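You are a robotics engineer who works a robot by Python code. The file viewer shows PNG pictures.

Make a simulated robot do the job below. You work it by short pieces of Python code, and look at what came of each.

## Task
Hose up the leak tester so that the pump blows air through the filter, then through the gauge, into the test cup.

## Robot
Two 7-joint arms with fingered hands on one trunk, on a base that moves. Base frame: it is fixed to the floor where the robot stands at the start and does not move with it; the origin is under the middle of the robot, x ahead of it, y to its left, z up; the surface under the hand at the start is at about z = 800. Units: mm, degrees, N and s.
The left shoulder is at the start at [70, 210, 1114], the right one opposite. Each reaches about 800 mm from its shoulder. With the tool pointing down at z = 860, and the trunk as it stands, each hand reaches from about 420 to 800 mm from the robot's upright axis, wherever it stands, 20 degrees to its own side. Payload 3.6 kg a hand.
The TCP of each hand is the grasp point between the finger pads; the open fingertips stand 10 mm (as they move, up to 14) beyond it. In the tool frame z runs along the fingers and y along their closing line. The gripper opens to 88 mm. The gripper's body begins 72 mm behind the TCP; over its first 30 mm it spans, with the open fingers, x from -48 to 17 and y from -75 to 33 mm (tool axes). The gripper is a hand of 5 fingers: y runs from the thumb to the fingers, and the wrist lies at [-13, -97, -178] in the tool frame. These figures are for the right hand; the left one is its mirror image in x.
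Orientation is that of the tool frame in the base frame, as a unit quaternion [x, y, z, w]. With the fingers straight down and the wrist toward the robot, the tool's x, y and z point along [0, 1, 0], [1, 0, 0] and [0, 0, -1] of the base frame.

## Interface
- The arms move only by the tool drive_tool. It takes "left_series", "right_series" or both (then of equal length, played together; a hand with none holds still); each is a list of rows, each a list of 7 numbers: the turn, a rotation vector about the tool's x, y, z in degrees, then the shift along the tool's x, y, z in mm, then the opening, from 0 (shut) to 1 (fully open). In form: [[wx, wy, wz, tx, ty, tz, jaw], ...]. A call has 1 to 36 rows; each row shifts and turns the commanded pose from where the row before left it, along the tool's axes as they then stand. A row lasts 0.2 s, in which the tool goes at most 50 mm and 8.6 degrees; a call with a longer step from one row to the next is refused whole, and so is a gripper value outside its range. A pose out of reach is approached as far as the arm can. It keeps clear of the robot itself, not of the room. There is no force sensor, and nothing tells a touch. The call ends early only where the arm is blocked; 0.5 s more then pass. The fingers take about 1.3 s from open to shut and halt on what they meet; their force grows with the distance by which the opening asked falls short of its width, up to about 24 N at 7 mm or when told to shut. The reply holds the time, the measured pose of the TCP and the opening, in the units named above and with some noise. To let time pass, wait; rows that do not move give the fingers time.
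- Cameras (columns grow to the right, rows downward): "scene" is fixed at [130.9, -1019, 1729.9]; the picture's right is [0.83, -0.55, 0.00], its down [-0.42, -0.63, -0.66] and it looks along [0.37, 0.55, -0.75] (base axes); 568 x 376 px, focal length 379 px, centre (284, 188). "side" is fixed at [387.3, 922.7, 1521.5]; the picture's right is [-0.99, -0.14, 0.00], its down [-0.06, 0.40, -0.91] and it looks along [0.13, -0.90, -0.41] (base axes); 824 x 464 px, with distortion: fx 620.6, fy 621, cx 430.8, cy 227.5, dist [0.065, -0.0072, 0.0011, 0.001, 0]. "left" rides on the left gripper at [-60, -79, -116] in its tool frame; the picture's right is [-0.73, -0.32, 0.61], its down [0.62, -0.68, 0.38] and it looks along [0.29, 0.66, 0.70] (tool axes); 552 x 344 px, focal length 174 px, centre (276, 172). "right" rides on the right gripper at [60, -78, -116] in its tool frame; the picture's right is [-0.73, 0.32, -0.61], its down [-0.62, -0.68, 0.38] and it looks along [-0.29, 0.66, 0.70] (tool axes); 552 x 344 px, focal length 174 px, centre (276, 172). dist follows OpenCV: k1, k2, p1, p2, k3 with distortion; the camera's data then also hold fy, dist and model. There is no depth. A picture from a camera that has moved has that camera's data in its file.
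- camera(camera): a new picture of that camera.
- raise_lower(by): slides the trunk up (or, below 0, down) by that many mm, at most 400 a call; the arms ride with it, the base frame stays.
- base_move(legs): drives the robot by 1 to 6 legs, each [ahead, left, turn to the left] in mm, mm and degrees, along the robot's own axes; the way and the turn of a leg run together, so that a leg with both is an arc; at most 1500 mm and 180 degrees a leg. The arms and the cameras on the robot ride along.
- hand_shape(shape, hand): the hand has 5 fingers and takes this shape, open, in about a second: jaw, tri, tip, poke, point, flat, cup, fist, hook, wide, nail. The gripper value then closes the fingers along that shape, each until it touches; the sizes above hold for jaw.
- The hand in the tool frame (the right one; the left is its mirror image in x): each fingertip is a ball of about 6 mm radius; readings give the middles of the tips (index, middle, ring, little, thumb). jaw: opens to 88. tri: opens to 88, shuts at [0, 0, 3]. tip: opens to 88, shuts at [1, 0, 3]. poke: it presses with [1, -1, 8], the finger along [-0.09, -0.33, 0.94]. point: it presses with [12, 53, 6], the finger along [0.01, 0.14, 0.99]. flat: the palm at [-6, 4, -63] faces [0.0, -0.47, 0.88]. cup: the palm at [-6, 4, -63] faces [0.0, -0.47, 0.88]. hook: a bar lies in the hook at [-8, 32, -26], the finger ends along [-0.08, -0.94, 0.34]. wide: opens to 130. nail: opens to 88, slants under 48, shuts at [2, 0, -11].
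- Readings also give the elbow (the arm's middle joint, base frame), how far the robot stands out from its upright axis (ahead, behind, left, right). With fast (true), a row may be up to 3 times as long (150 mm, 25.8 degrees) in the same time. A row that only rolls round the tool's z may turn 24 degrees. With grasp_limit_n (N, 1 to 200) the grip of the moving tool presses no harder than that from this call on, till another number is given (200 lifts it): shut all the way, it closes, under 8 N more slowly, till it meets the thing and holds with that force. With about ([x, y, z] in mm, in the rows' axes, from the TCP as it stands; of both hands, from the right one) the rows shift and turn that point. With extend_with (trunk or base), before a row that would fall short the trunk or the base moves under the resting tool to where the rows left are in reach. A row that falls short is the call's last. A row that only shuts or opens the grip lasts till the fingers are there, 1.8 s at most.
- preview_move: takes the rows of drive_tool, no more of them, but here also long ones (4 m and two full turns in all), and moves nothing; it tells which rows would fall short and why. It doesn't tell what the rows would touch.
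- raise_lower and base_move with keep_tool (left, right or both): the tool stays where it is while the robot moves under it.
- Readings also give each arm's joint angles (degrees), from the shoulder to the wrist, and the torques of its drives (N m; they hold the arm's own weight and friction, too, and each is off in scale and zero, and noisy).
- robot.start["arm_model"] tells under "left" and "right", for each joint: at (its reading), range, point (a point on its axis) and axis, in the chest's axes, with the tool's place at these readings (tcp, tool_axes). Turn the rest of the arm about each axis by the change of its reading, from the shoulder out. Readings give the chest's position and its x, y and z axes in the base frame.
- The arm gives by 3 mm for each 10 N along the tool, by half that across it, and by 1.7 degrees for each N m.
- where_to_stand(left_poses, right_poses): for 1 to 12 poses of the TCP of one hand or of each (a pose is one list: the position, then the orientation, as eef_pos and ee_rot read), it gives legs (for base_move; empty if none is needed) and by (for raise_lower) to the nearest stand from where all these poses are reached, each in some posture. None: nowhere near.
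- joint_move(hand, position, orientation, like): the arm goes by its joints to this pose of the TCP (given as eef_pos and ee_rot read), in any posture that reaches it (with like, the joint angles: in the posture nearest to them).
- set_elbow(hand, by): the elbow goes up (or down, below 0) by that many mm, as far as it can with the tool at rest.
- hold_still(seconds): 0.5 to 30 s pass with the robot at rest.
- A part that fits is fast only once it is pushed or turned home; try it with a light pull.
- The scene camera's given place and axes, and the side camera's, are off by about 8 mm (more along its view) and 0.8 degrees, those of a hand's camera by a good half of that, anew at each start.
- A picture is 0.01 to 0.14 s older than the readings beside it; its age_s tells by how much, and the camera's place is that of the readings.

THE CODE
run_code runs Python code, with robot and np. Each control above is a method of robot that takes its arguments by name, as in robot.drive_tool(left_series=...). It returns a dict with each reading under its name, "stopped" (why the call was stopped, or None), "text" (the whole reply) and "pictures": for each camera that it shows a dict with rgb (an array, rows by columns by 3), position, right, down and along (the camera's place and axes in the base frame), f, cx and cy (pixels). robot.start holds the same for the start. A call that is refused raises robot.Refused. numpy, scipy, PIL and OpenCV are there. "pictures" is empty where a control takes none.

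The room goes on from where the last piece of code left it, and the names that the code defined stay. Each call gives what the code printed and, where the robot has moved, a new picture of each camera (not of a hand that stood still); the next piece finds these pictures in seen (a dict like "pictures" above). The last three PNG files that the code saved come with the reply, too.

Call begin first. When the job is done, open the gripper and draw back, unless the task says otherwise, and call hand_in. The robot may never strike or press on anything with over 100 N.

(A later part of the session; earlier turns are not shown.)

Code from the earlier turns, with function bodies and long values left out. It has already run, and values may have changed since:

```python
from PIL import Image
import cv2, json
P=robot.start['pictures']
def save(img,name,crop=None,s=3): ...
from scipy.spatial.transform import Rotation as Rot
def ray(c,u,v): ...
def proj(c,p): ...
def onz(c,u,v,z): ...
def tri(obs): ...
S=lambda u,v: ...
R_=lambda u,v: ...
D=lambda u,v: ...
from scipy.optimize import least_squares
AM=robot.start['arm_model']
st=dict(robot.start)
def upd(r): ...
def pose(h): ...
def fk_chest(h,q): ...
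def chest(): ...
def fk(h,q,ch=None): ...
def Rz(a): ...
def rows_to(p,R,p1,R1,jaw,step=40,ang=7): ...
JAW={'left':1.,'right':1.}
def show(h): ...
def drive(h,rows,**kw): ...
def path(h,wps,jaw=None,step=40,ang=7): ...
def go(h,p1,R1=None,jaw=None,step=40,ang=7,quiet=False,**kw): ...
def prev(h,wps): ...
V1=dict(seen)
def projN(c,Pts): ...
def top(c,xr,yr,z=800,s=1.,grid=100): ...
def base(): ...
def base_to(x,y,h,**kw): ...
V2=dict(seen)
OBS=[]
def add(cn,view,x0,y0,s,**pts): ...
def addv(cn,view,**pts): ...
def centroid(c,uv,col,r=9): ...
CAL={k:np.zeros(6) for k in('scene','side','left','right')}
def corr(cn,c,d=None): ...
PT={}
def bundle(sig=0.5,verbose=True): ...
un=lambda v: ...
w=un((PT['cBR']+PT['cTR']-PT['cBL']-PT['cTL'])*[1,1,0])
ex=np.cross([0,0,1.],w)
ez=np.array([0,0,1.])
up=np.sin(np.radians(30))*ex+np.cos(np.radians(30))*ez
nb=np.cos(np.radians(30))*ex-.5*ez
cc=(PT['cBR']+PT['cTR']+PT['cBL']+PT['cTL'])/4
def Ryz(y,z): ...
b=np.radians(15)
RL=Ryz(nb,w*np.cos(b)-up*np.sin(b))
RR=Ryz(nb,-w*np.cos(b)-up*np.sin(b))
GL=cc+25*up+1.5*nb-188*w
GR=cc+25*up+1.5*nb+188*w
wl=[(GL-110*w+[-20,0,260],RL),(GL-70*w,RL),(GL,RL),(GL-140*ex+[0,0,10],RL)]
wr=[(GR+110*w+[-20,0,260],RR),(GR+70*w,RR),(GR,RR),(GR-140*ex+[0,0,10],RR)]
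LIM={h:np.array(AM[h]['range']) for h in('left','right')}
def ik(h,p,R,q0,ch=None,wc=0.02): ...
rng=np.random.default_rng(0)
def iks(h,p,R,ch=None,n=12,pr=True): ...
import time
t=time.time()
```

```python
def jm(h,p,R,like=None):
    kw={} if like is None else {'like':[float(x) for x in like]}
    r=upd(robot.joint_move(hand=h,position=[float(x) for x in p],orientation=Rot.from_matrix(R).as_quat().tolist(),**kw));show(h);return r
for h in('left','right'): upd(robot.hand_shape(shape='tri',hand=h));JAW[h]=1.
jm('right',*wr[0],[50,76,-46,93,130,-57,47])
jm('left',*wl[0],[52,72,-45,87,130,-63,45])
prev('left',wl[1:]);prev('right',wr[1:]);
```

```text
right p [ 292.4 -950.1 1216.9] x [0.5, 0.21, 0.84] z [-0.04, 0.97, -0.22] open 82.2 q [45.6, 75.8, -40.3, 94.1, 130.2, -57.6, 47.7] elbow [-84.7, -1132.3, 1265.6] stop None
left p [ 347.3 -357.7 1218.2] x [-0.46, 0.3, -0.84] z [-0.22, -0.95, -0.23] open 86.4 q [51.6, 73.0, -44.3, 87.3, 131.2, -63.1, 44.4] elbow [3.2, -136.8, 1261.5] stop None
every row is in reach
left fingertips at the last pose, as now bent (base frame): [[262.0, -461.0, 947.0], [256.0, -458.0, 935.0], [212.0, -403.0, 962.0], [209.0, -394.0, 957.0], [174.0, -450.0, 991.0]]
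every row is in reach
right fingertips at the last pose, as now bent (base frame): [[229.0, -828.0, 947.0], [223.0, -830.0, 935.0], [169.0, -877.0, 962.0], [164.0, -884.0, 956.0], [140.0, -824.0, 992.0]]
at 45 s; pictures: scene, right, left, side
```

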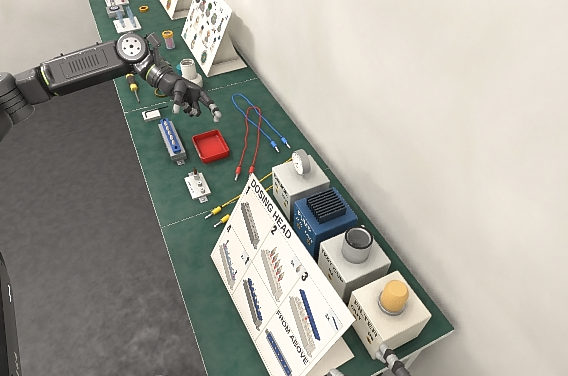

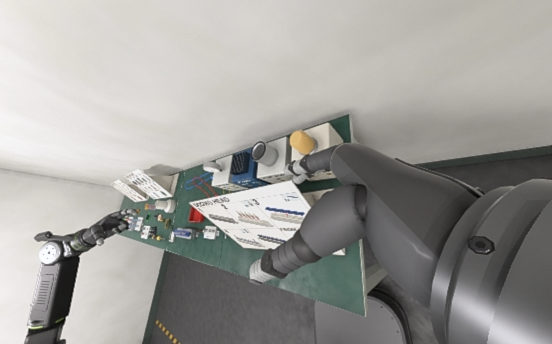

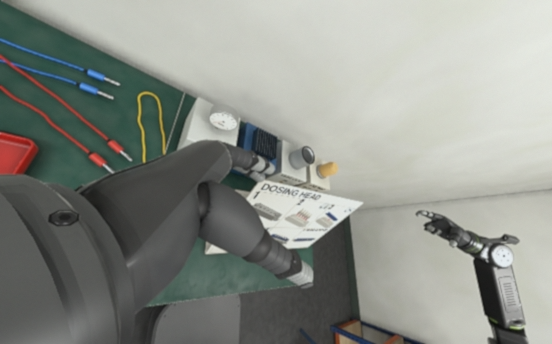

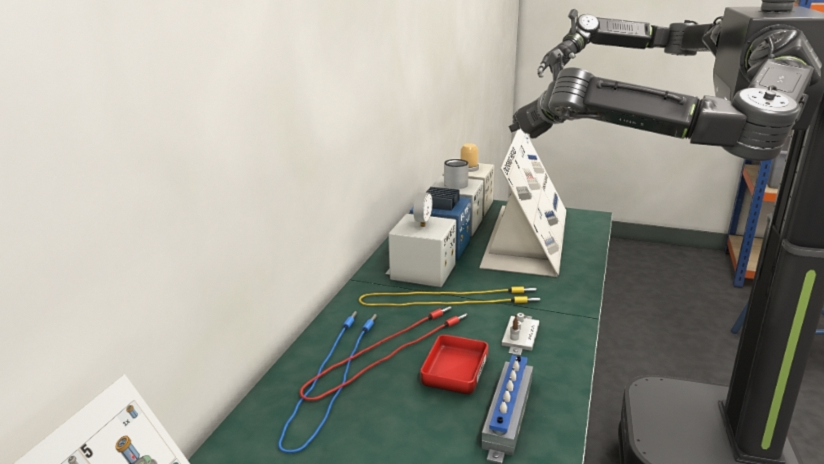

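```python
def go2(pl,Rl,pr_,Rr,jaw=None,step=40,ang=7,quiet=False,**kw):
    if jaw is not None: JAW['left']=JAW['right']=jaw
    S_={}
    n=1
    for h,p1,R1 in(('left',pl,Rl),('right',pr_,Rr)):
        p,R=pose(h);R1=R if R1 is None else R1;S_[h]=(p,R,np.array(p1,float),R1)
        n=max(n,len(rows_to(p,R,np.array(p1,float),R1,0,step,ang)))
    rows={}
    for h,(p,R,p1,R1) in S_.items():
        rv=Rot.from_matrix(R.T@R1).as_rotvec();dR=Rot.from_rotvec(rv/n).as_matrix();Rc=R.copy();rows[h]=[]
        for i in range(n):
            rows[h].append([*map(float,np.degrees(rv/n)),*map(float,Rc.T@(p1-p)/n),float(JAW[h])]);Rc=Rc@dR
    r=upd(robot.drive_tool(left_series=rows['left'],right_series=rows['right'],**kw))
    if not quiet: show('left');show('right')
    return r
go2(*wl[1],*wr[1],jaw=.6,step=30)
```

```text
left p [ 363.6 -395.6  955.8] x [-0.46, 0.3, -0.84] z [-0.22, -0.95, -0.23] open 53.6 q [33.3, 48.8, -45.3, 60.4, 129.4, -55.5, 13.2] elbow [36.7, -208.9, 1142.1] stop None
right p [ 316.9 -910.7  957. ] x [0.5, 0.21, 0.84] z [-0.04, 0.97, -0.22] open 55.7 q [30.9, 52.0, -47.8, 68.9, 131.2, -47.7, 16.0] elbow [-40.3, -1074.1, 1146.3] stop None
at 48 s; pictures: scene, right, left, side
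```

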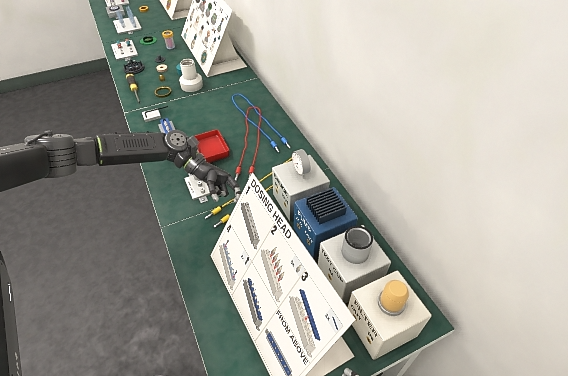

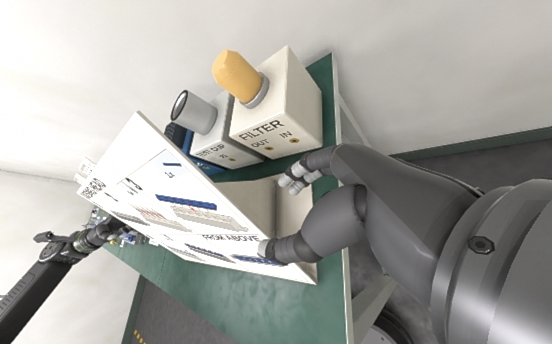

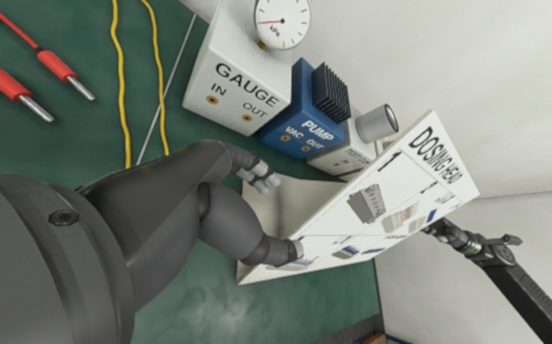

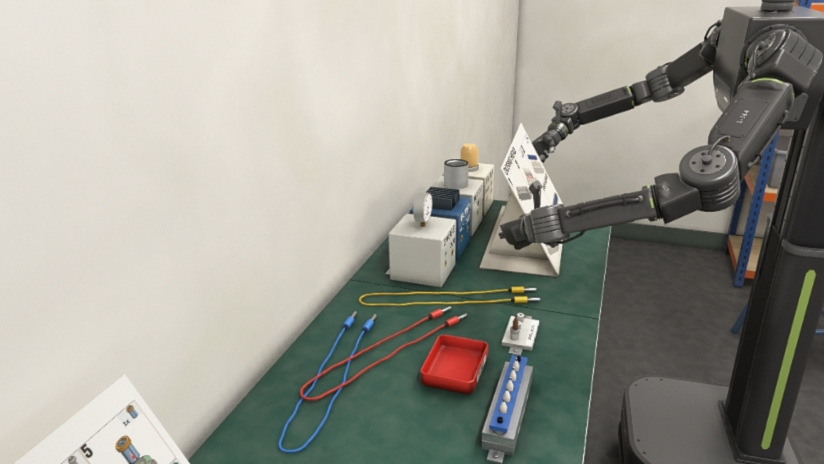

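```python
V3=dict(seen)
def over(cn,view,name,crop,s,pts=None,segs=None):
    c=corr(cn,view);crop=crop or (0,0,c['rgb'].shape[1],c['rgb'].shape[0])
    a=cv2.resize(c['rgb'][crop[1]:crop[3],crop[0]:crop[2]],None,fx=s,fy=s,interpolation=cv2.INTER_CUBIC)
    f=lambda p:tuple(int(round(x)) for x in (proj(c,p)-crop[:2])*s-.5)
    for n,p in (pts or {}).items():
        if (np.array(p)-c['position'])@c['along']<5: continue
        q=f(p)
        if max(map(abs,q))<5000: cv2.drawMarker(a,q,(255,0,255),cv2.MARKER_CROSS,9,1);cv2.putText(a,n,(q[0]+6,q[1]-6),0,.4,(255,0,255),1)
    for p,q in segs or []: cv2.line(a,f(p),f(q),(0,255,255),1)
    if name: Image.fromarray(a).save(name)
    return a
over('left',V3['left'],'a.png',(170,0,490,300),5,PT);
over('right',V3['right'],'b.png',(70,30,370,300),5,PT);
```

```text
at 48 s; pictures: a.png, b.png
```

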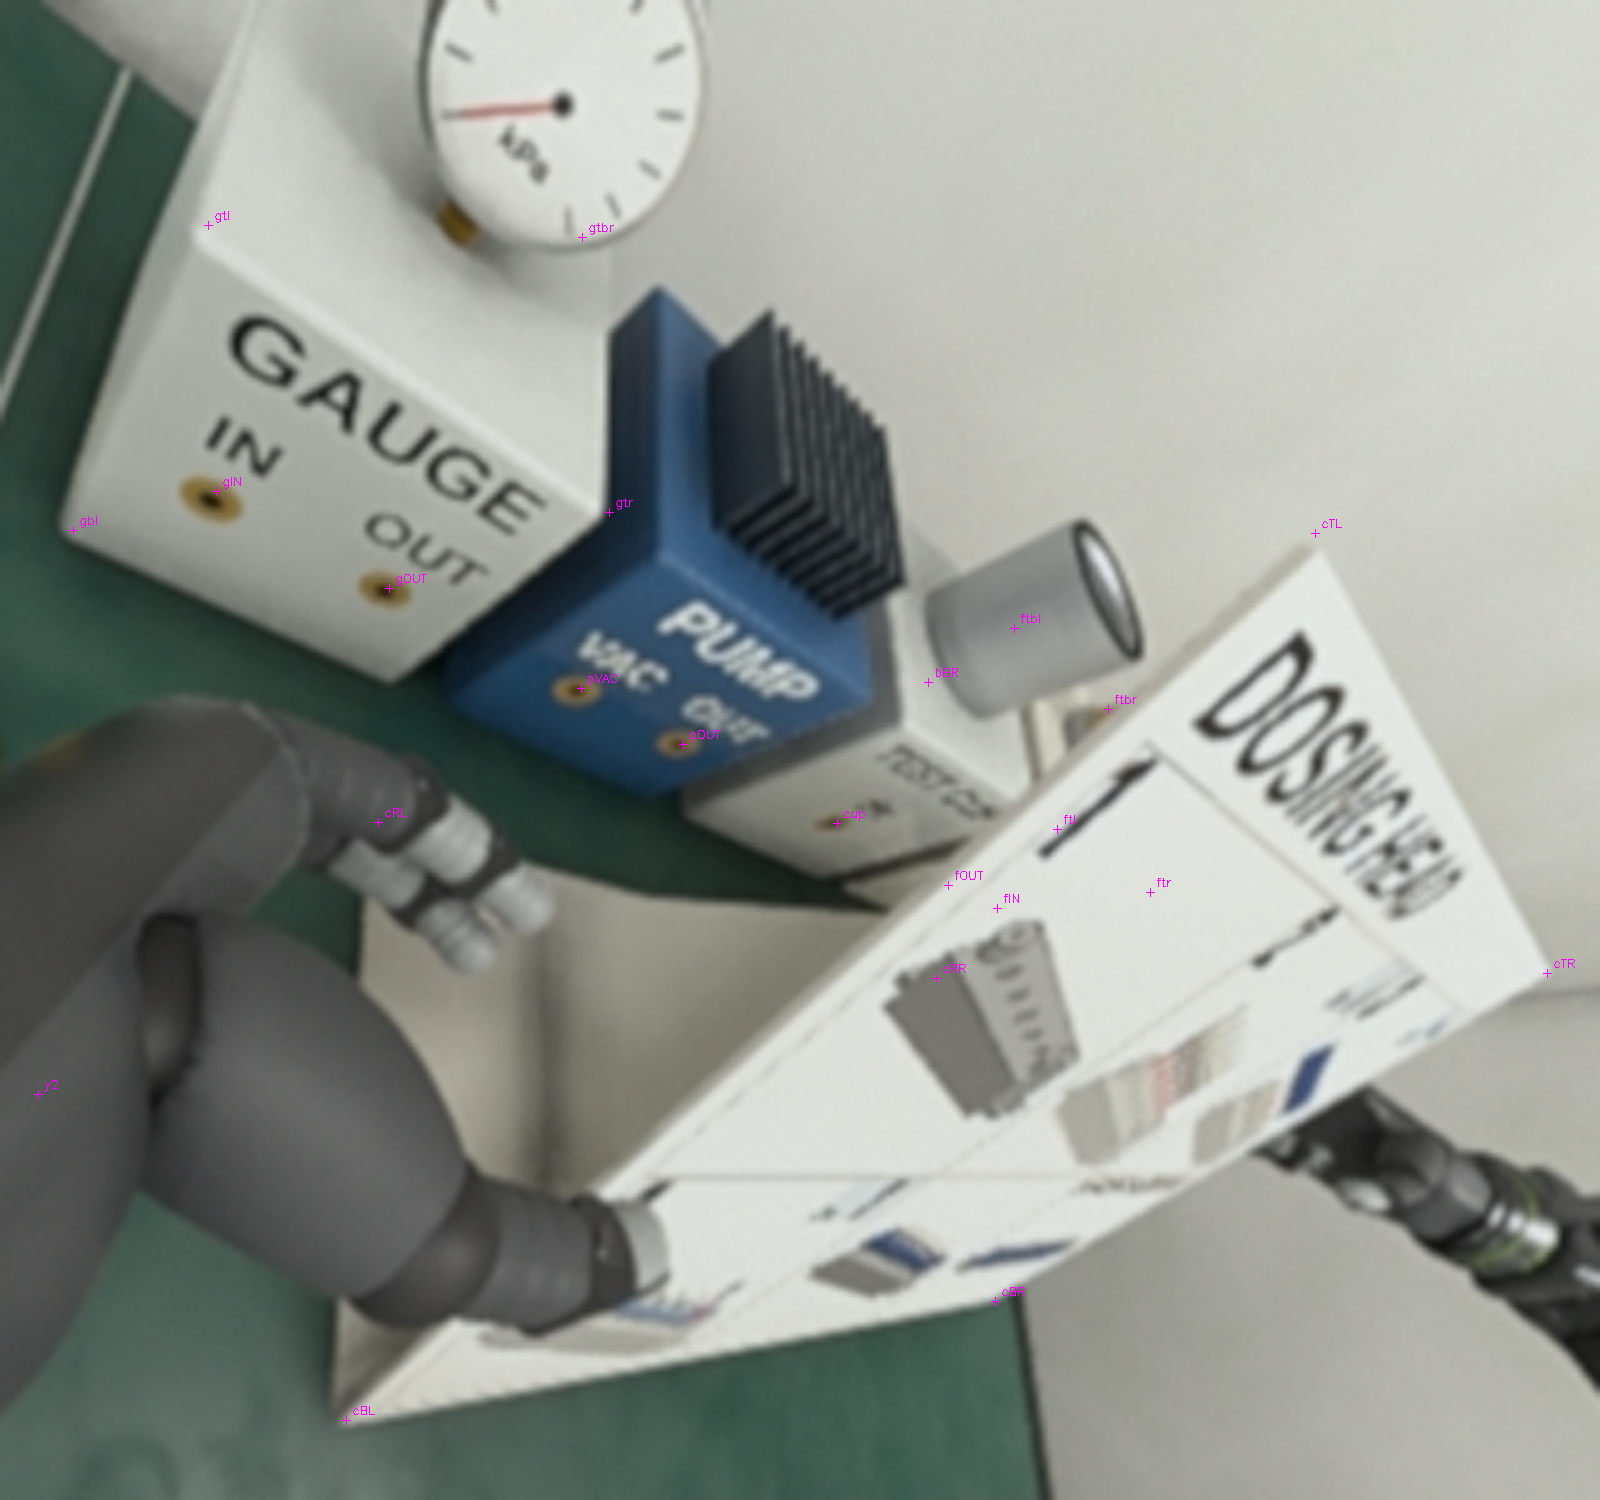

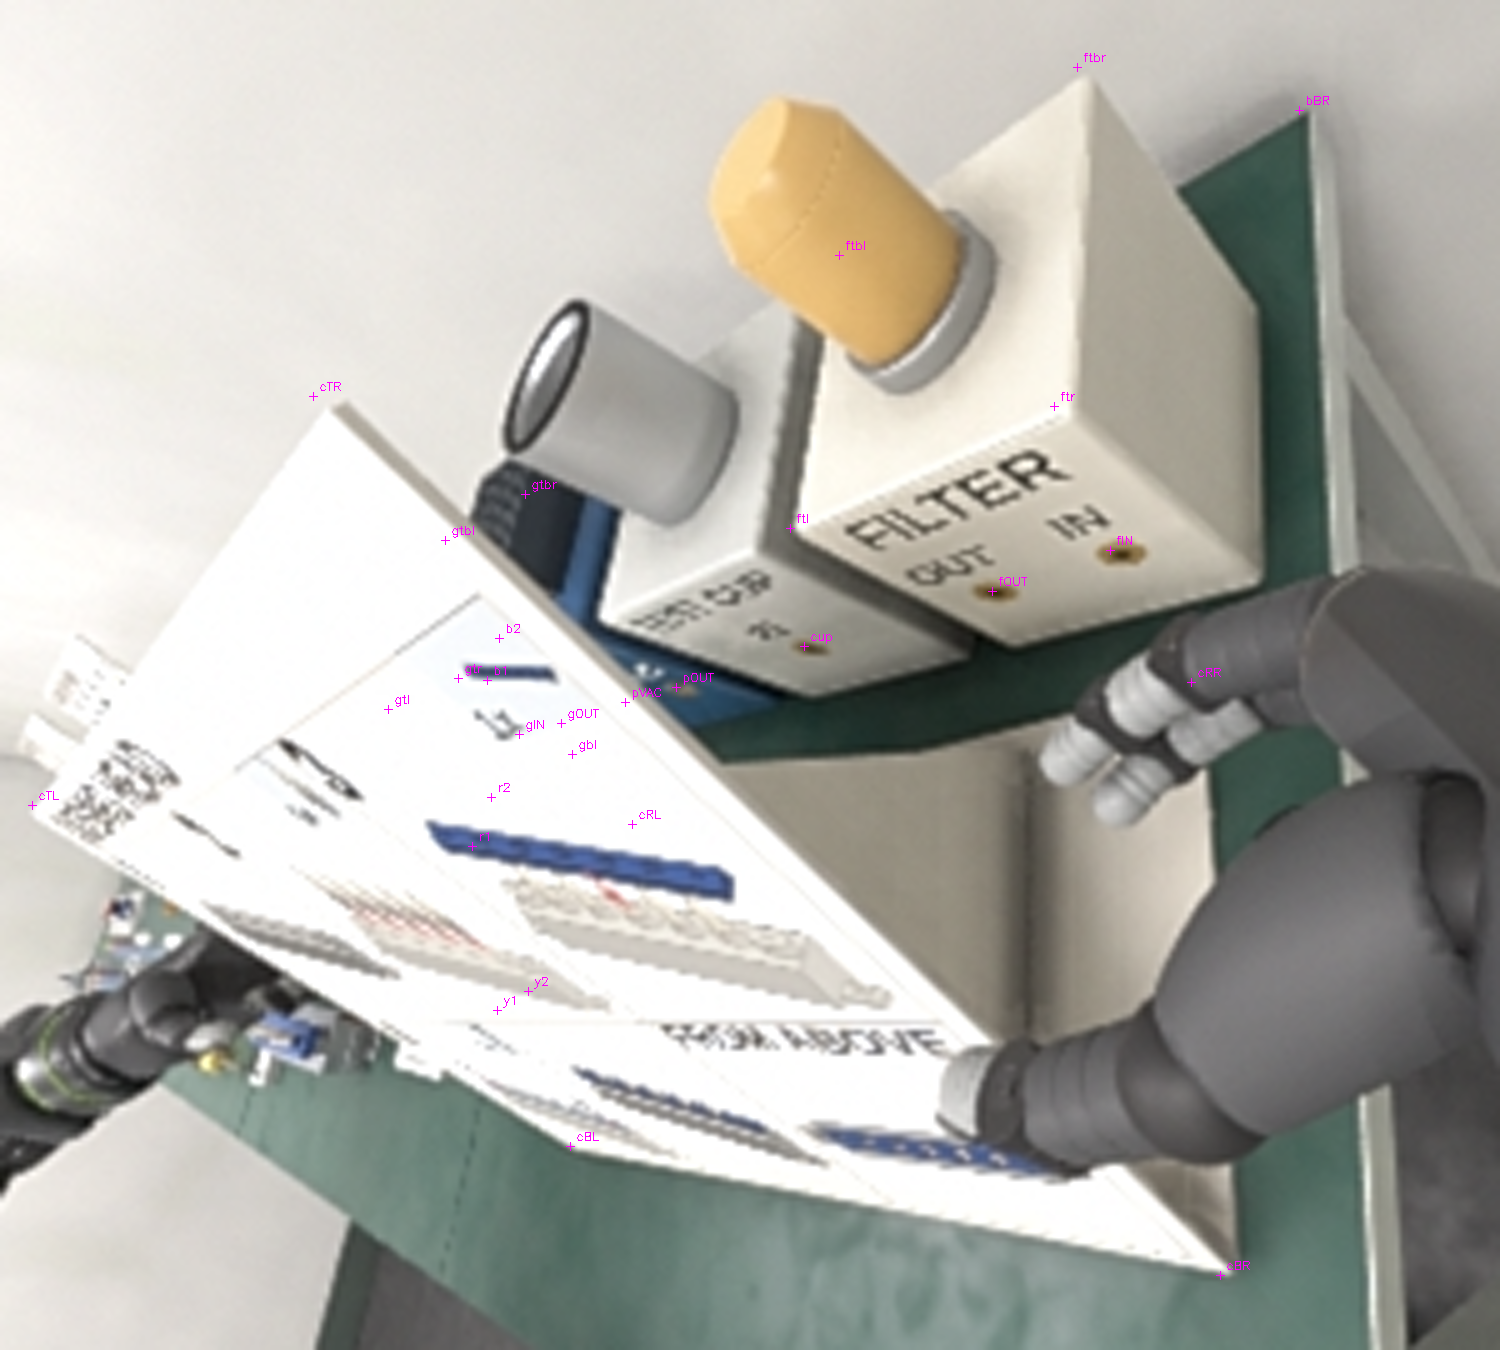

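```python
add('left',V3['left'],170,0,5,gIN=(211,499),gOUT=(385,591),pVAC=(576,690),pOUT=(679,744),cup=(833,824),gtl=(197,238),gbl=(60,532),gtr=(605,516),cTL=(1319,549),cTR=(1548,975),cBL=(340,1427),gbr=(392,683),dial=(563,104))
add('right',V3['right'],70,30,5,fIN=(1121,553),fOUT=(995,592),cup=(811,648),pOUT=(683,690),cTR=(331,407),cBR=(1232,1276),bBR=(1311,110),ftbr=(1088,73),ftr=(1074,414),ftl=(798,531))
bundle()
w=un((PT['cBR']+PT['cTR']-PT['cBL']-PT['cTL'])*[1,1,0]);ex=np.cross([0,0,1.],w)
up=np.sin(np.radians(30))*ex+np.cos(np.radians(30))*ez;nb=np.cos(np.radians(30))*ex-.5*ez
cc=(PT['cBR']+PT['cTR']+PT['cBL']+PT['cTL'])/4
CARD0={k:PT[k].copy() for k in('cBL','cBR','cTL','cTR','cRL','cRR')}
RL=Ryz(nb,w*np.cos(b)-up*np.sin(b));RR=Ryz(nb,-w*np.cos(b)-up*np.sin(b))
GL=cc+25*up+1.5*nb-192*w;GR=cc+25*up+1.5*nb+192*w
print(cc,GL,GR)
go2(GL,RL,GR,RR,jaw=.5,step=15)
```

```text
scene [-0.68, -0.49, -3.95, -0.02, 0.12, 0.96] +- [3.07, 3.12, 2.55, 0.17, 0.16, 0.14]
side [7.63, -1.16, -2.44, 0.08, -0.08, 0.02] +- [3.65, 4.58, 4.82, 0.16, 0.13, 0.16]
left [0.73, -4.1, 1.97, 0.09, -0.08, -0.49] +- [1.11, 1.28, 1.19, 0.12, 0.14, 0.12]
right [-7.04, -4.21, -3.76, 0.2, 0.24, -0.38] +- [1.12, 1.09, 1.18, 0.11, 0.14, 0.11]
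b1 [ 669.  -149.2  807.8] [1.5 1.5 1.8]
b2 [ 712.4 -156.   807.3] [1.6 1.5 1.9]
bBR [ 665.9 -961.7  801. ] [2.5 1.2 2.6]
bFR [  92.7 -873.1  797.4] [1.6 1.5 2.2]
cBL [ 268.2 -435.7  805.1] [1.3 1.  1.2]
cBR [ 229.8 -854.7  805.9] [1.3 0.9 1.4]
cRL [ 459.8 -452.8  801.1] [1.3 1.8 2. ]
cRR [ 421.  -871.5  802.4] [1.5 1.4 1.9]
cTL [ 419.5 -448.9 1064.3] [1.1 1.1 0.9]
cTR [ 380.  -868.8 1064.2] [1.1 0.8 0.9]
cup [ 485.3 -695.   849.4] [1.2 1.  1. ]
fIN [ 457.8 -870.7  849.7] [1.2 1.  1.3]
fOUT [ 466.3 -812.1  849.3] [1.3 1.1 1.3]
ftbl [ 599.5 -800.2  919.7] [2.5 1.1 3.7]
ftbr [ 578.4 -921.9  923.8] [1.7 0.9 1.5]
ftl [ 474.1 -781.   921.9] [1.3 1.1 1.2]
ftr [ 453.5 -902.7  922.1] [1.3 0.9 1.3]
gIN [ 535.6 -371.3  850.3] [1.1 0.9 1.3]
gOUT [ 526.7 -431.5  848.4] [1.2 1.  1.2]
gbl [ 541.2 -341.5  802.1] [1.2 1.  1.6]
gtbl [ 669.1 -363.7  920.4] [1.5 1.5 1.8]
gtbr [ 656.  -476.5  910.6] [6.7 5.9 8.3]
gtl [ 542.  -342.   922.3] [1.1 0.9 1.1]
gtr [ 523.8 -464.2  922.1] [1.1 0.9 1. ]
pOUT [ 503.  -578.3  848.9] [1.2 1.1 1. ]
pVAC [ 513.5 -519.1  848.4] [1.2 1.1 1.2]
r1 [ 498.6 -191.2  806.2] [1.4 1.3 1.7]
r2 [ 536.2 -215.   807.2] [1.4 1.3 1.7]
y1 [ 356.1 -302.2  806.7] [1.3 1.  1.4]
y2 [ 364.6 -346.5  806.1] [1.3 1.1 1.5]
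scene rms 0.41 []
right rms 0.53 [('gtr', 1.6)]
side rms 0.33 []
side rms 0.39 []
right rms 0.62 [('gtr', 1.2)]
left rms 0.44 []
right rms 0.50 []
left rms 0.30 []
right rms 0.23 []
[ 324.4 -652.   934.9] [ 355.8 -462.1  955.8] [ 320.4 -844.5  955.8]
left p [ 355.7 -463.9  955.9] x [-0.46, 0.3, -0.84] z [-0.22, -0.95, -0.23] open 43.5 q [32.5, 47.9, -49.6, 71.8, 125.2, -44.5, 21.4] elbow [36.3, -212.5, 1137.6] stop None
right p [ 319.8 -846.2  955.5] x [0.5, 0.21, 0.84] z [-0.04, 0.97, -0.22] open 42.9 q [31.2, 49.8, -51.6, 77.3, 124.8, -38.4, 24.4] elbow [-36.5, -1065.6, 1141.2] stop None
at 50 s; pictures: scene, right, left, side
```

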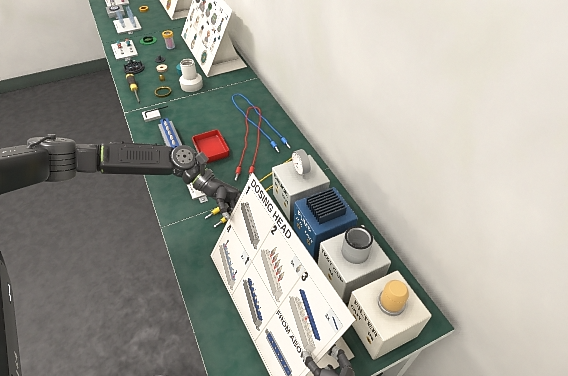

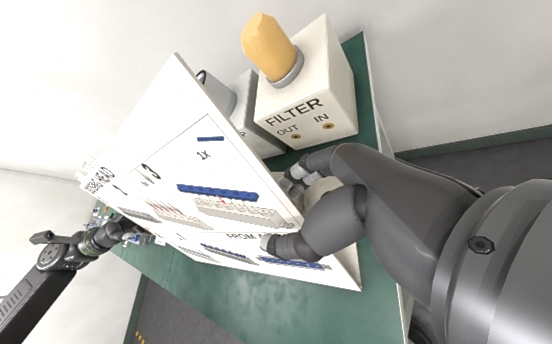

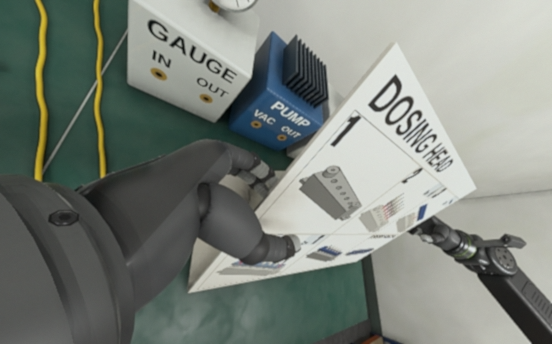

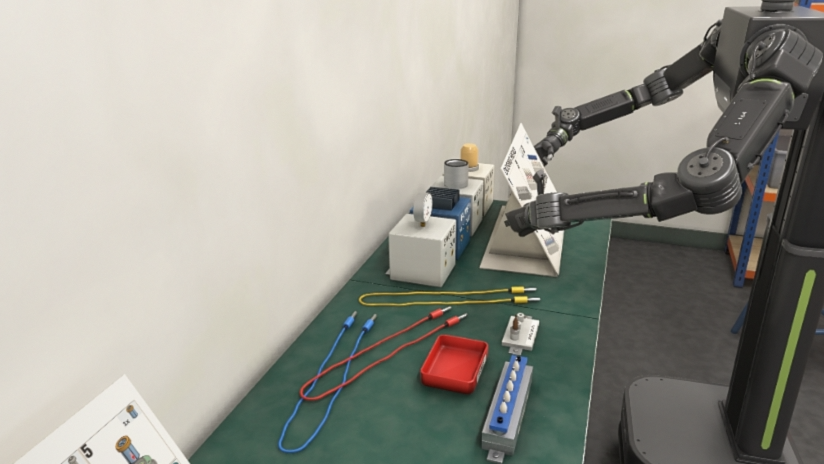

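```python
V4=dict(seen)
def grip2(j,**kw):
    JAW['left']=JAW['right']=j
    r=upd(robot.drive_tool(left_series=[[0,0,0,0,0,0,j]],right_series=[[0,0,0,0,0,0,j]],**kw));return r
grip2(.15);grip2(0.)
for h in('left','right'): show(h);print(st[h+'_fingertips'],st[h+'_joint torques'])
A={k:robot.camera(camera=k)['pictures'][k] for k in('scene','left')}
go2(pose('left')[0]+[0,0,5],None,pose('right')[0]+[0,0,5],None,step=2)
for h in('left','right'): print(st[h+'_fingertips'],st[h+'_joint torques'])
B={k:robot.camera(camera=k)['pictures'][k] for k in('scene','left')}
def diff(a,b): return np.clip(128+2*(a['rgb'].astype(int)-b['rgb']),0,255).astype('u1')
save(diff(A['scene'],B['scene']),'a.png',s=2);save(diff(A['left'],B['left']),'b.png',s=2)
```

```text
left p [ 355.4 -463.5  956.6] x [-0.46, 0.3, -0.84] z [-0.22, -0.95, -0.23] open 0.2 q [32.5, 47.9, -49.6, 71.8, 125.2, -44.5, 21.4] elbow [35.8, -214.1, 1137.3] stop None
[[-7.3, 4.7, 2.7], [7.1, 5.0, 3.3], [21.5, -6.1, -52.2], [30.5, -6.3, -56.6], [0.6, -4.3, 1.5]] [7.62, 6.16, 6.75, 2.51, 0.29, 0.17, -0.06]
right p [ 320.  -845.8  955.4] x [0.5, 0.21, 0.84] z [-0.04, 0.97, -0.23] open 0.0 q [31.2, 49.7, -51.7, 77.4, 124.7, -38.3, 24.5] elbow [-36.5, -1065.6, 1141.2] stop None
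[[7.0, 5.9, 3.0], [-6.9, 5.1, 3.0], [-20.3, -5.5, -51.6], [-29.0, -6.2, -55.0], [-0.3, -3.5, 1.9]] [10.6, 6.89, 5.03, 1.64, 0.38, 0.3, 0.0]
left p [ 354.6 -464.6  960.4] x [-0.46, 0.3, -0.84] z [-0.22, -0.95, -0.23] open 0.2 q [32.6, 48.6, -49.7, 73.1, 124.9, -44.2, 22.4] elbow [34.7, -210.3, 1139.3] stop None
right p [ 319.1 -846.4  960.3] x [0.5, 0.21, 0.84] z [-0.04, 0.97, -0.23] open 0.0 q [31.4, 50.4, -51.8, 78.4, 124.4, -38.1, 25.5] elbow [-36.0, -1068.4, 1141.6] stop None
[[-7.3, 4.7, 2.7], [7.1, 5.0, 3.3], [20.9, -5.0, -55.0], [31.0, -4.7, -59.0], [0.6, -4.3, 1.5]] [7.53, 6.31, 7.25, 2.79, 0.36, 0.13, -0.04]
[[7.0, 5.9, 3.0], [-6.9, 5.1, 3.0], [-21.4, -5.1, -55.4], [-31.9, -4.4, -58.7], [-0.3, -3.5, 1.9]] [11.28, 7.09, 5.19, 2.08, 0.46, 0.21, 0.01]
at 54 s; pictures: scene, right, left, side, a.png, b.png
```

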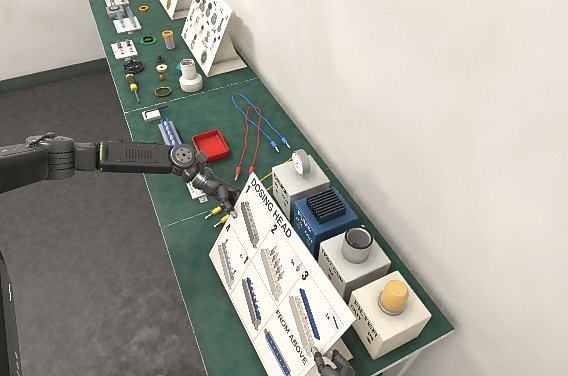

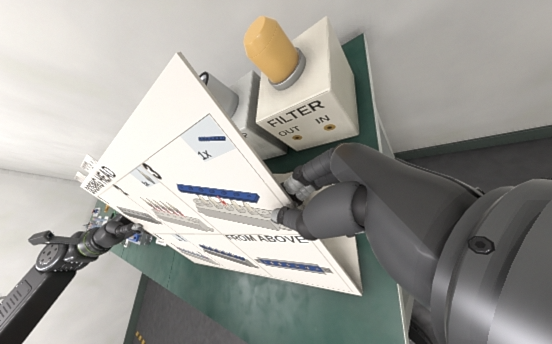

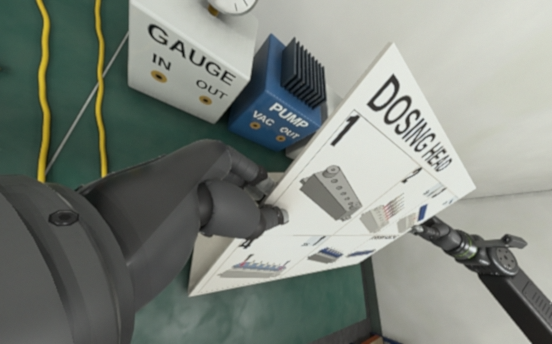

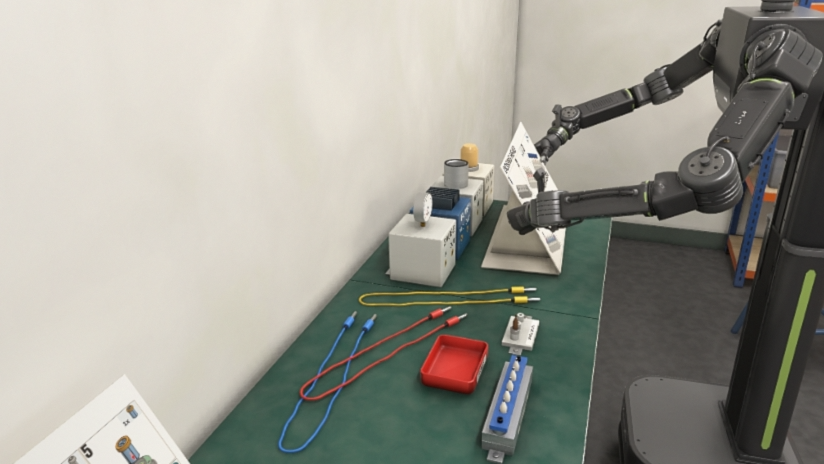

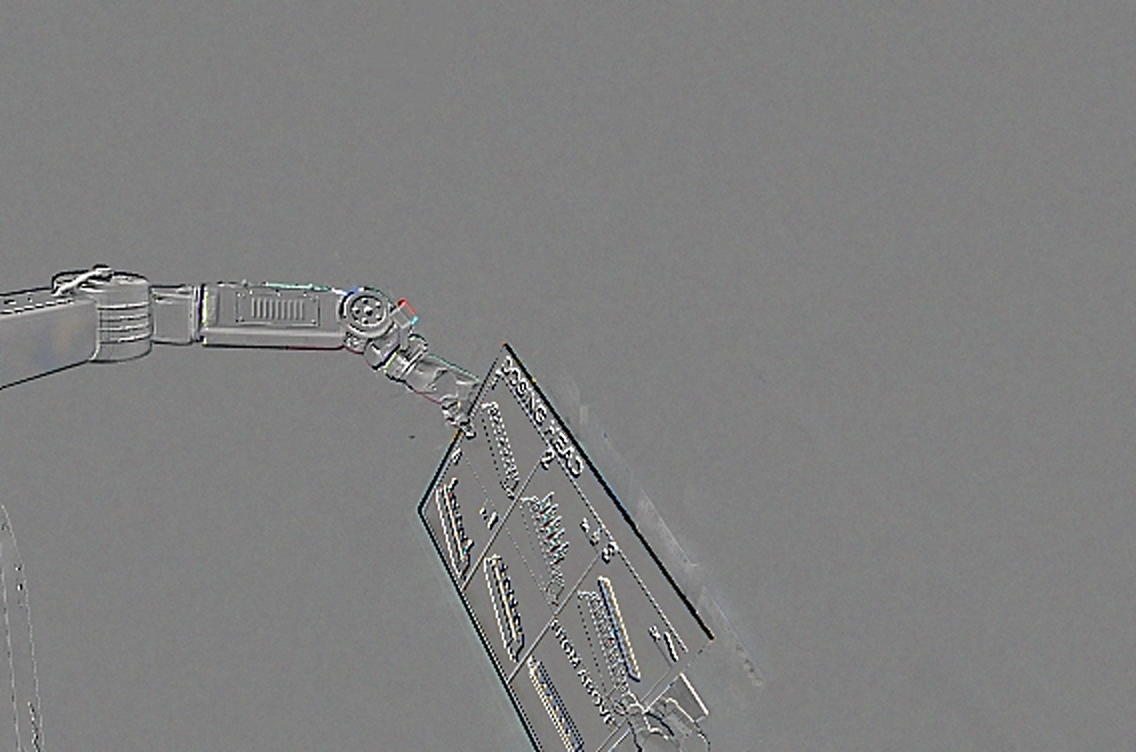

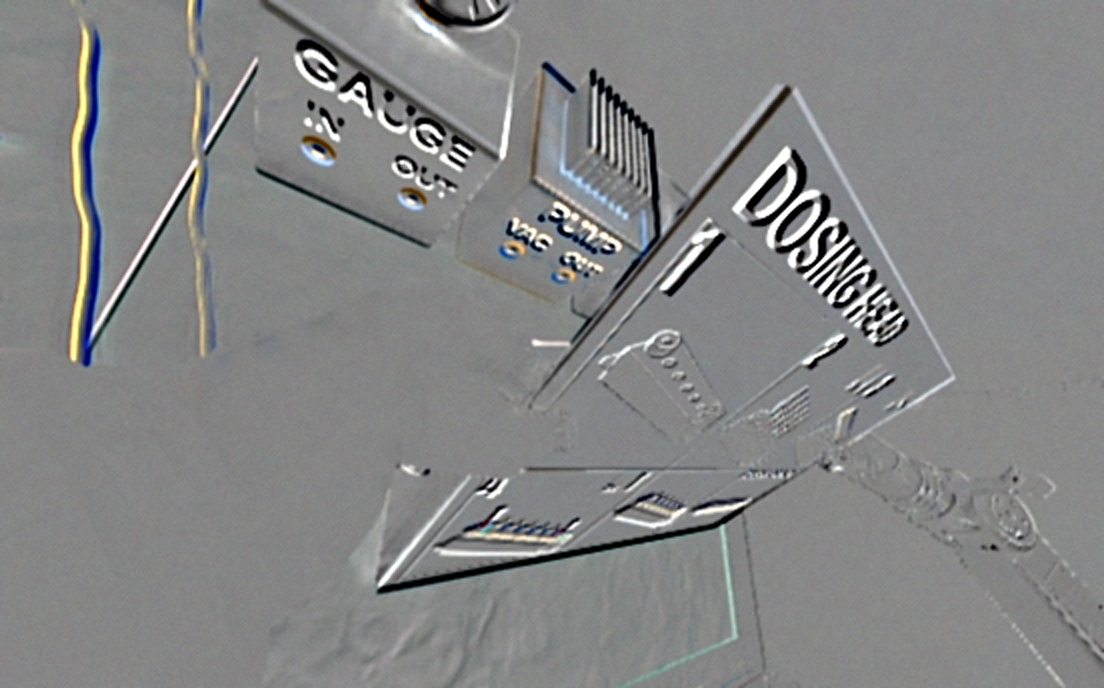

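```python
ANG=-8.85
U=Rz(ANG)@np.array([1.,0,0]);Vv=Rz(ANG)@np.array([0,1.,0])
def uv(p): return np.array([np.array(p)@U,np.array(p)@Vv,p[2]])
def W(u,v,z): return u*U+v*Vv+z*ez
for k in('bFR','bBR','gIN','gOUT','pVAC','pOUT','cup','fOUT','fIN','cBL','cBR','cRL','cRR'): print(k,uv(PT[k]))
pl,Rl=pose('left');pr_,Rr=pose('right')
go2(pl+[0,0,12],None,pr_+[0,0,12],None,step=4,quiet=True)
pl,Rl=pose('left');pr_,Rr=pose('right');m=(pl+pr_)/2
Q=Rz(-3.5);sh=-141*U
go2(m+sh+Q@(pl-m),Q@Rl,m+sh+Q@(pr_-m),Q@Rr,step=8)
```

```text
bFR [ 225.9 -848.5  797.4]
bBR [ 805.9 -847.8  801. ]
gIN [ 586.4 -284.5  850.3]
gOUT [ 586.9 -345.3  848.4]
pVAC [ 587.3 -433.9  848.4]
pOUT [ 586.  -494.1  848.9]
cup [ 586.5 -612.1  849.4]
fOUT [ 585.7 -730.7  849.3]
fIN [ 586.3 -789.9  849.7]
cBL [ 332.  -389.2  805.1]
cBR [ 358.6 -809.2  805.9]
cRL [ 523.9 -376.7  801.1]
cRR [ 550.1 -796.3  802.4]
left p [ 228.2 -444.3  973.6] x [-0.44, 0.33, -0.84] z [-0.27, -0.94, -0.22] open 0.2 q [11.2, 67.7, -43.6, 100.3, 134.2, -34.3, 15.9] elbow [-47.5, -145.1, 1184.9] stop None
right p [ 170.  -823.1  972.4] x [0.52, 0.18, 0.83] z [0.02, 0.97, -0.22] open 0.0 q [5.1, 71.9, -47.4, 114.4, 130.1, -13.0, 23.1] elbow [-136.3, -1121.3, 1198.2] stop None
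at 60 s; pictures: scene, right, left, side
```

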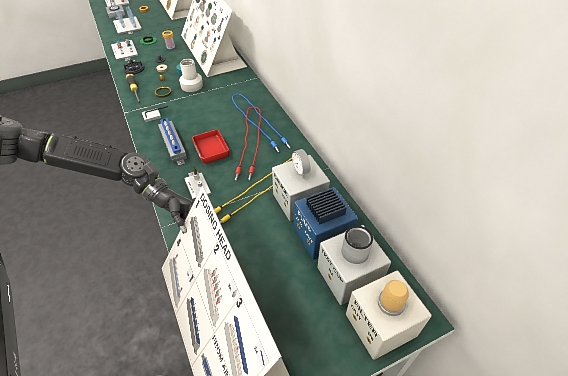

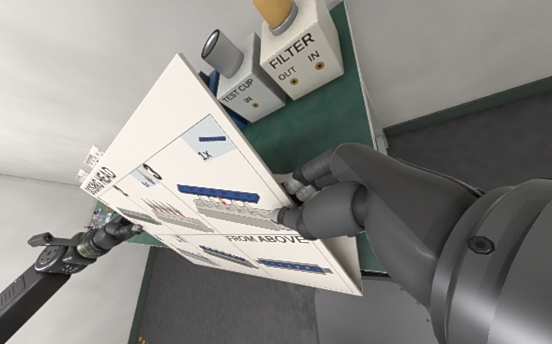

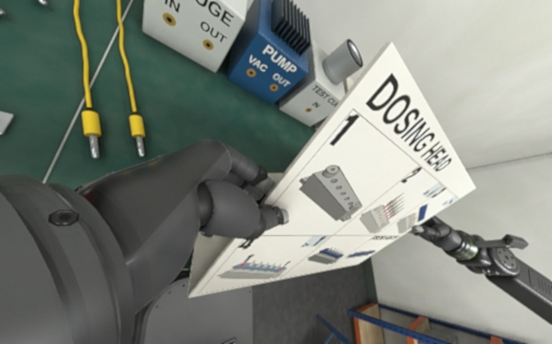

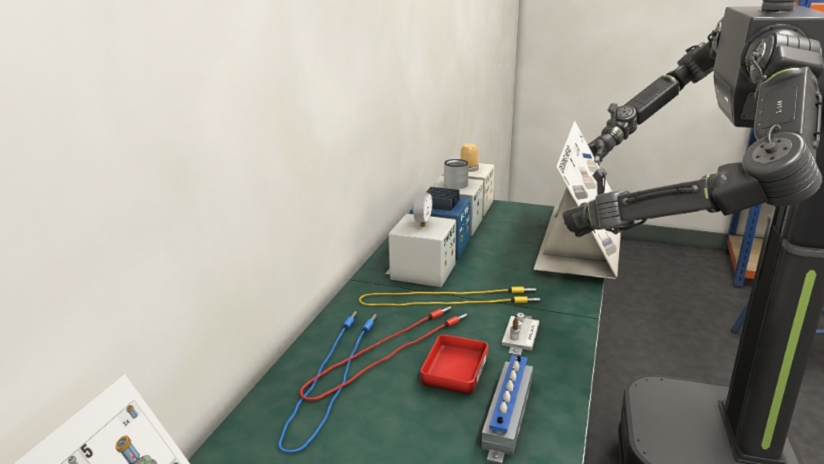

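```python
V5=dict(seen)
pl,Rl=pose('left');pr_,Rr=pose('right')
pl=pl+6*U;pr_=pr_+6*U;pl[2]=956;pr_[2]=955.3
go2(pl,None,pr_,None,step=3)
GRIP1={h:pose(h) for h in('left','right')}
grip2(.2);grip2(.5)
pl,Rl=pose('left');pr_,Rr=pose('right')
go2(pl+70*Vv,None,pr_-70*Vv,None,step=15)
```

```text
left p [ 231.8 -443.4  957.5] x [-0.43, 0.33, -0.84] z [-0.27, -0.93, -0.23] open 0.2 q [11.3, 64.5, -43.7, 96.4, 133.5, -35.9, 13.9] elbow [-44.3, -155.6, 1170.5] stop None
right p [ 173.7 -822.4  957.1] x [0.52, 0.18, 0.83] z [0.02, 0.97, -0.22] open 0.0 q [4.3, 68.6, -46.6, 110.7, 129.8, -14.7, 21.1] elbow [-133.9, -1115.5, 1181.2] stop None
left p [ 243.9 -375.9  955.8] x [-0.44, 0.33, -0.84] z [-0.27, -0.94, -0.22] open 42.6 q [8.9, 65.6, -37.3, 85.5, 139.9, -47.9, 5.9] elbow [-48.8, -152.3, 1178.4] stop None
right p [ 163.5 -893.1  957.1] x [0.52, 0.18, 0.83] z [0.02, 0.97, -0.22] open 43.6 q [-11.7, 70.9, -27.4, 104.0, 143.8, -27.0, 6.1] elbow [-166.8, -1120.4, 1199.1] stop None
at 68 s; pictures: scene, right, left, side
```

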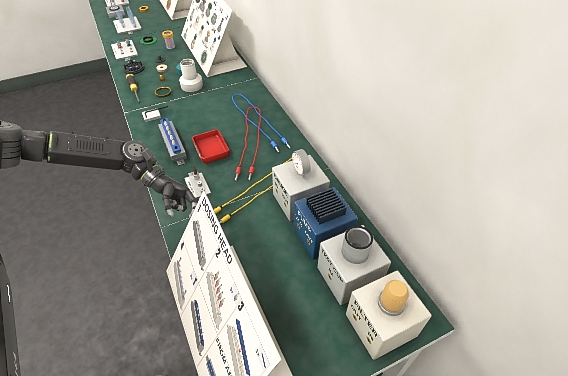

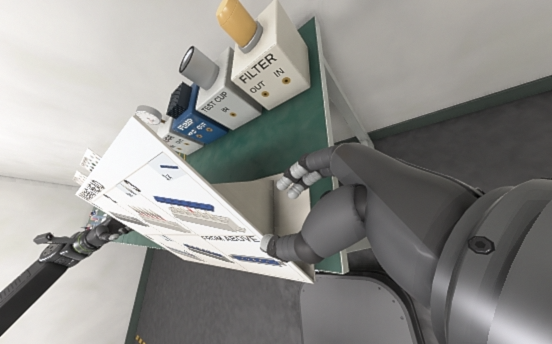

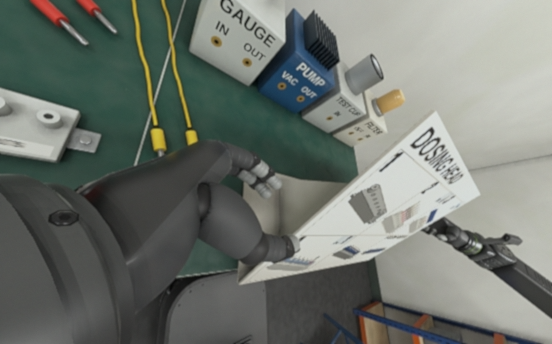

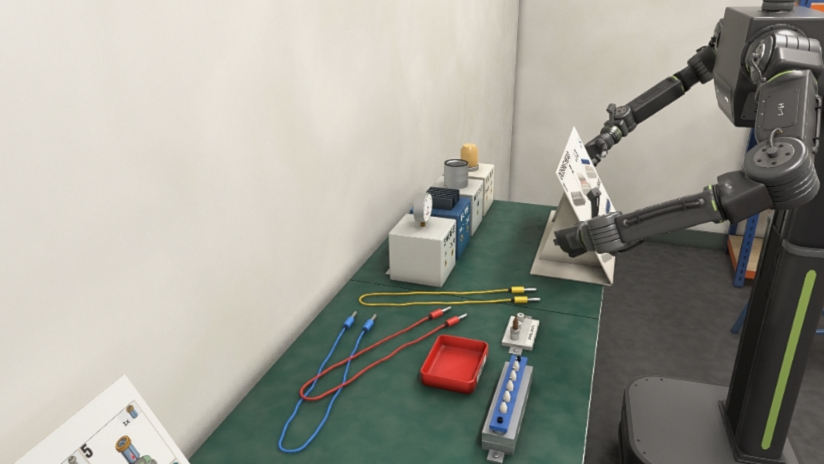

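```python
V6=dict(seen)
pl,Rl=pose('left');pr_,Rr=pose('right')
go2(pl+30*Vv+60*U+[0,0,270],None,pr_-30*Vv+60*U+[0,0,270],None,step=35)
def rod(a,t):
    K=np.array([[0,-a[2],a[1]],[a[2],0,-a[0]],[-a[1],a[0],0]]);return np.eye(3)+np.sin(t)*K+(1-np.cos(t))*K@K
MD={h:(np.array([un(a) for a in AM[h]['axis']]),np.array(AM[h]['point']),np.array(AM[h]['at']),np.array(AM[h]['tcp']),Rot.from_matrix(np.array(AM[h]['tool_axes']).T).as_matrix()) for h in AM if h in('left','right')}
def fkj(h,q,ch):
    ax,pt,at,tcp,ta=MD[h];R=ch[1];t=ch[0];pts=np.zeros((7,3));axs=np.zeros((7,3))
    for i in range(7):
        pts[i]=R@pt[i]+t;axs[i]=R@ax[i];Ri=rod(ax[i],np.radians(q[i]-at[i]));t=R@(pt[i]-Ri@pt[i])+t;R=R@Ri
    return R@tcp+t,R@ta,pts,axs
def ikf(h,p,R,q,ch,it=60,k=.0):
    L=LIM[h];mid=L.mean(1);half=(L[:,1]-L[:,0])/2;q=np.array(q,float)
    for i in range(it):
        p1,R1,pts,axs=fkj(h,q,ch);e=np.concatenate([p-p1,200*cv2.Rodrigues(R@R1.T)[0].ravel()])
        if np.linalg.norm(e)<.3 and (k==0 or i>25): break
        J=np.vstack([np.cross(axs,p1-pts).T,200*axs.T])*np.pi/180
        wq=np.clip(np.minimum(q-L[:,0],L[:,1]-q)/10,.05,1);Jw=J*wq
        Ji=wq[:,None]*(Jw.T@np.linalg.inv(Jw@Jw.T+.02*np.eye(6)))
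        dq=Ji@e
        if k and i<it-6: dq+=(np.eye(7)-Ji@J)@(-k*((q-mid)/half)**7)
        m=np.abs(dq).max()
        q=np.clip(q+dq*min(1,20/max(m,1e-9)),L[:,0],L[:,1])
    return q,np.linalg.norm(e),min((q-L[:,0]).min(),(L[:,1]-q).min())
def CH(x,y,hd,z): return np.array([x,y,z],float),Rz(hd)
# obstacles, in bench axes
CARDU=208.
def clear_pt(p):
    u,v,z=uv(p);out={}
    box=lambda lo,hi:np.linalg.norm(np.maximum(0,np.maximum(np.array(lo)-[u,v,z],np.array([u,v,z])-hi)))
    out['box']=min(box([586,-822,800],[715,-254,923]),box([612,-800,900],[690,-280,995]))
    out['wall']=812-u
    s=np.clip((u-CARDU)*.5+(z-805)*.866,0,299);dv=max(0,v+388,-810-v)
    out['card']=np.linalg.norm([u-CARDU-.5*s,z-805-.866*s,dv])
    out['table']=z-800 if (u>226 and v>-850) else 999
    return out
def body(h,q,ch):
    p,R,pts,axs=fkj(h,q,ch);sx=1 if h=='right' else -1
    T=lambda x,y,z:p+R@np.array([sx*x,y,z]);B=[]
    for t in np.linspace(0,1,5): B.append(('upper',pts[2]+(pts[3]-pts[2])*t,62))
    for t in np.linspace(0,1,8): B.append(('fore',pts[3]+(pts[5]-pts[3])*t,50))
    B+=[('wrist',pts[5],55),('flange',T(-13,-62,-132),42),('cam',T(60,-79,-117),18),('palm',T(-14,-20,-85),36),('knuckle',T(-32,15,-50),18)]
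    return B
def clearance(h,q,ch):
    best=(1e9,)
    for n,c,r in body(h,q,ch):
        for k,d in clear_pt(c).items():
            if d-r<best[0]: best=(round(d-r),n,k)
    return best
def Rplug(h,a,alpha,roll=0):
    a=un(a);d=un(-ez-(-ez@a)*a);sx=1 if h=='right' else -1
    d=rod(a,np.radians(roll)*sx)@d
    al=np.radians(alpha);z=np.cos(al)*d+np.sin(al)*a;x=sx*(np.cos(al)*a-np.sin(al)*d)
    return np.array([x,np.cross(z,x),z]).T
def sols(h,p,R,ch,n=8,pr=True):
    out=[];L=LIM[h]
    for i in range(n):
        q,e,m=ikf(h,np.array(p,float),R,L[:,0]+(L[:,1]-L[:,0])*rng.uniform(.15,.85,7),ch,k=8)
        if e<1.5 and not any(np.abs(q-o[0]).max()<15 for o in out): out.append((q,m,clearance(h,q,ch),fkj(h,q,ch)[2][3]))
    out.sort(key=lambda o:-min(o[1],o[2][0]/1.5))
    if pr:
        for q,m,c,el in out[:4]: print('  ',h,q.round(),'margin',round(m),c,'elbow',uv(el).round())
    return out
for h in('left','right'):
    R=Rplug(h,U,15,30);print(h,'wrist offset',uv(R@np.array([-13*(1 if h=='right' else -1),-97,-178])))
t=time.time()
for bv,hd in[(-500,0),(-700,0),(-900,0),(-700,30),(-900,30),(-1050,45)]:
  for zc in(1300,1400):
    c=W(-80,bv,zc);ch=CH(c[0],c[1],ANG+hd,zc);line=[]
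    for k in('gIN','pOUT','fIN'):
        s=sols('left',PT[k]-16*U,Rplug('left',U,15,15),ch,5,False);line.append((k,round(s[0][1]),s[0][2]) if s else (k,None))
    print(bv,hd,zc,line)
print(time.time()-t)
```

```text
left p [ 308.5 -355.6 1226.8] x [-0.44, 0.33, -0.84] z [-0.27, -0.93, -0.23] open 42.6 q [40.8, 77.3, -32.9, 93.5, 133.5, -65.5, 43.9] elbow [-20.7, -125.4, 1267.7] stop None
right p [ 219.  -931.  1225.4] x [0.52, 0.18, 0.83] z [0.02, 0.97, -0.22] open 43.6 q [-37.3, 82.5, 40.3, 114.7, 130.0, -49.2, 55.1] elbow [-164.2, -1142.0, 1283.2] stop None
left wrist offset [-58.6   0.3 194.5]
right wrist offset [-58.6  -0.3 194.5]
-500 0 1300 [('gIN', 12, (-4, 'cam', 'box')), ('pOUT', None), ('fIN', None)]
-500 0 1400 [('gIN', None), ('pOUT', None), ('fIN', None)]
-700 0 1300 [('gIN', None), ('pOUT', 5, (-4, 'cam', 'box')), ('fIN', None)]
-700 0 1400 [('gIN', None), ('pOUT', None), ('fIN', None)]
-900 0 1300 [('gIN', None), ('pOUT', None), ('fIN', None)]
-900 0 1400 [('gIN', None), ('pOUT', None), ('fIN', None)]
-700 30 1300 [('gIN', None), ('pOUT', None), ('fIN', None)]
-700 30 1400 [('gIN', None), ('pOUT', None), ('fIN', None)]
-900 30 1300 [('gIN', None), ('pOUT', None), ('fIN', None)]
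-900 30 1400 [('gIN', None), ('pOUT', None), ('fIN', None)]
-1050 45 1300 [('gIN', None), ('pOUT', None), ('fIN', None)]
-1050 45 1400 [('gIN', None), ('pOUT', None), ('fIN', None)]
5.166583061218262
at 70 s; pictures: scene, right, left, side
```

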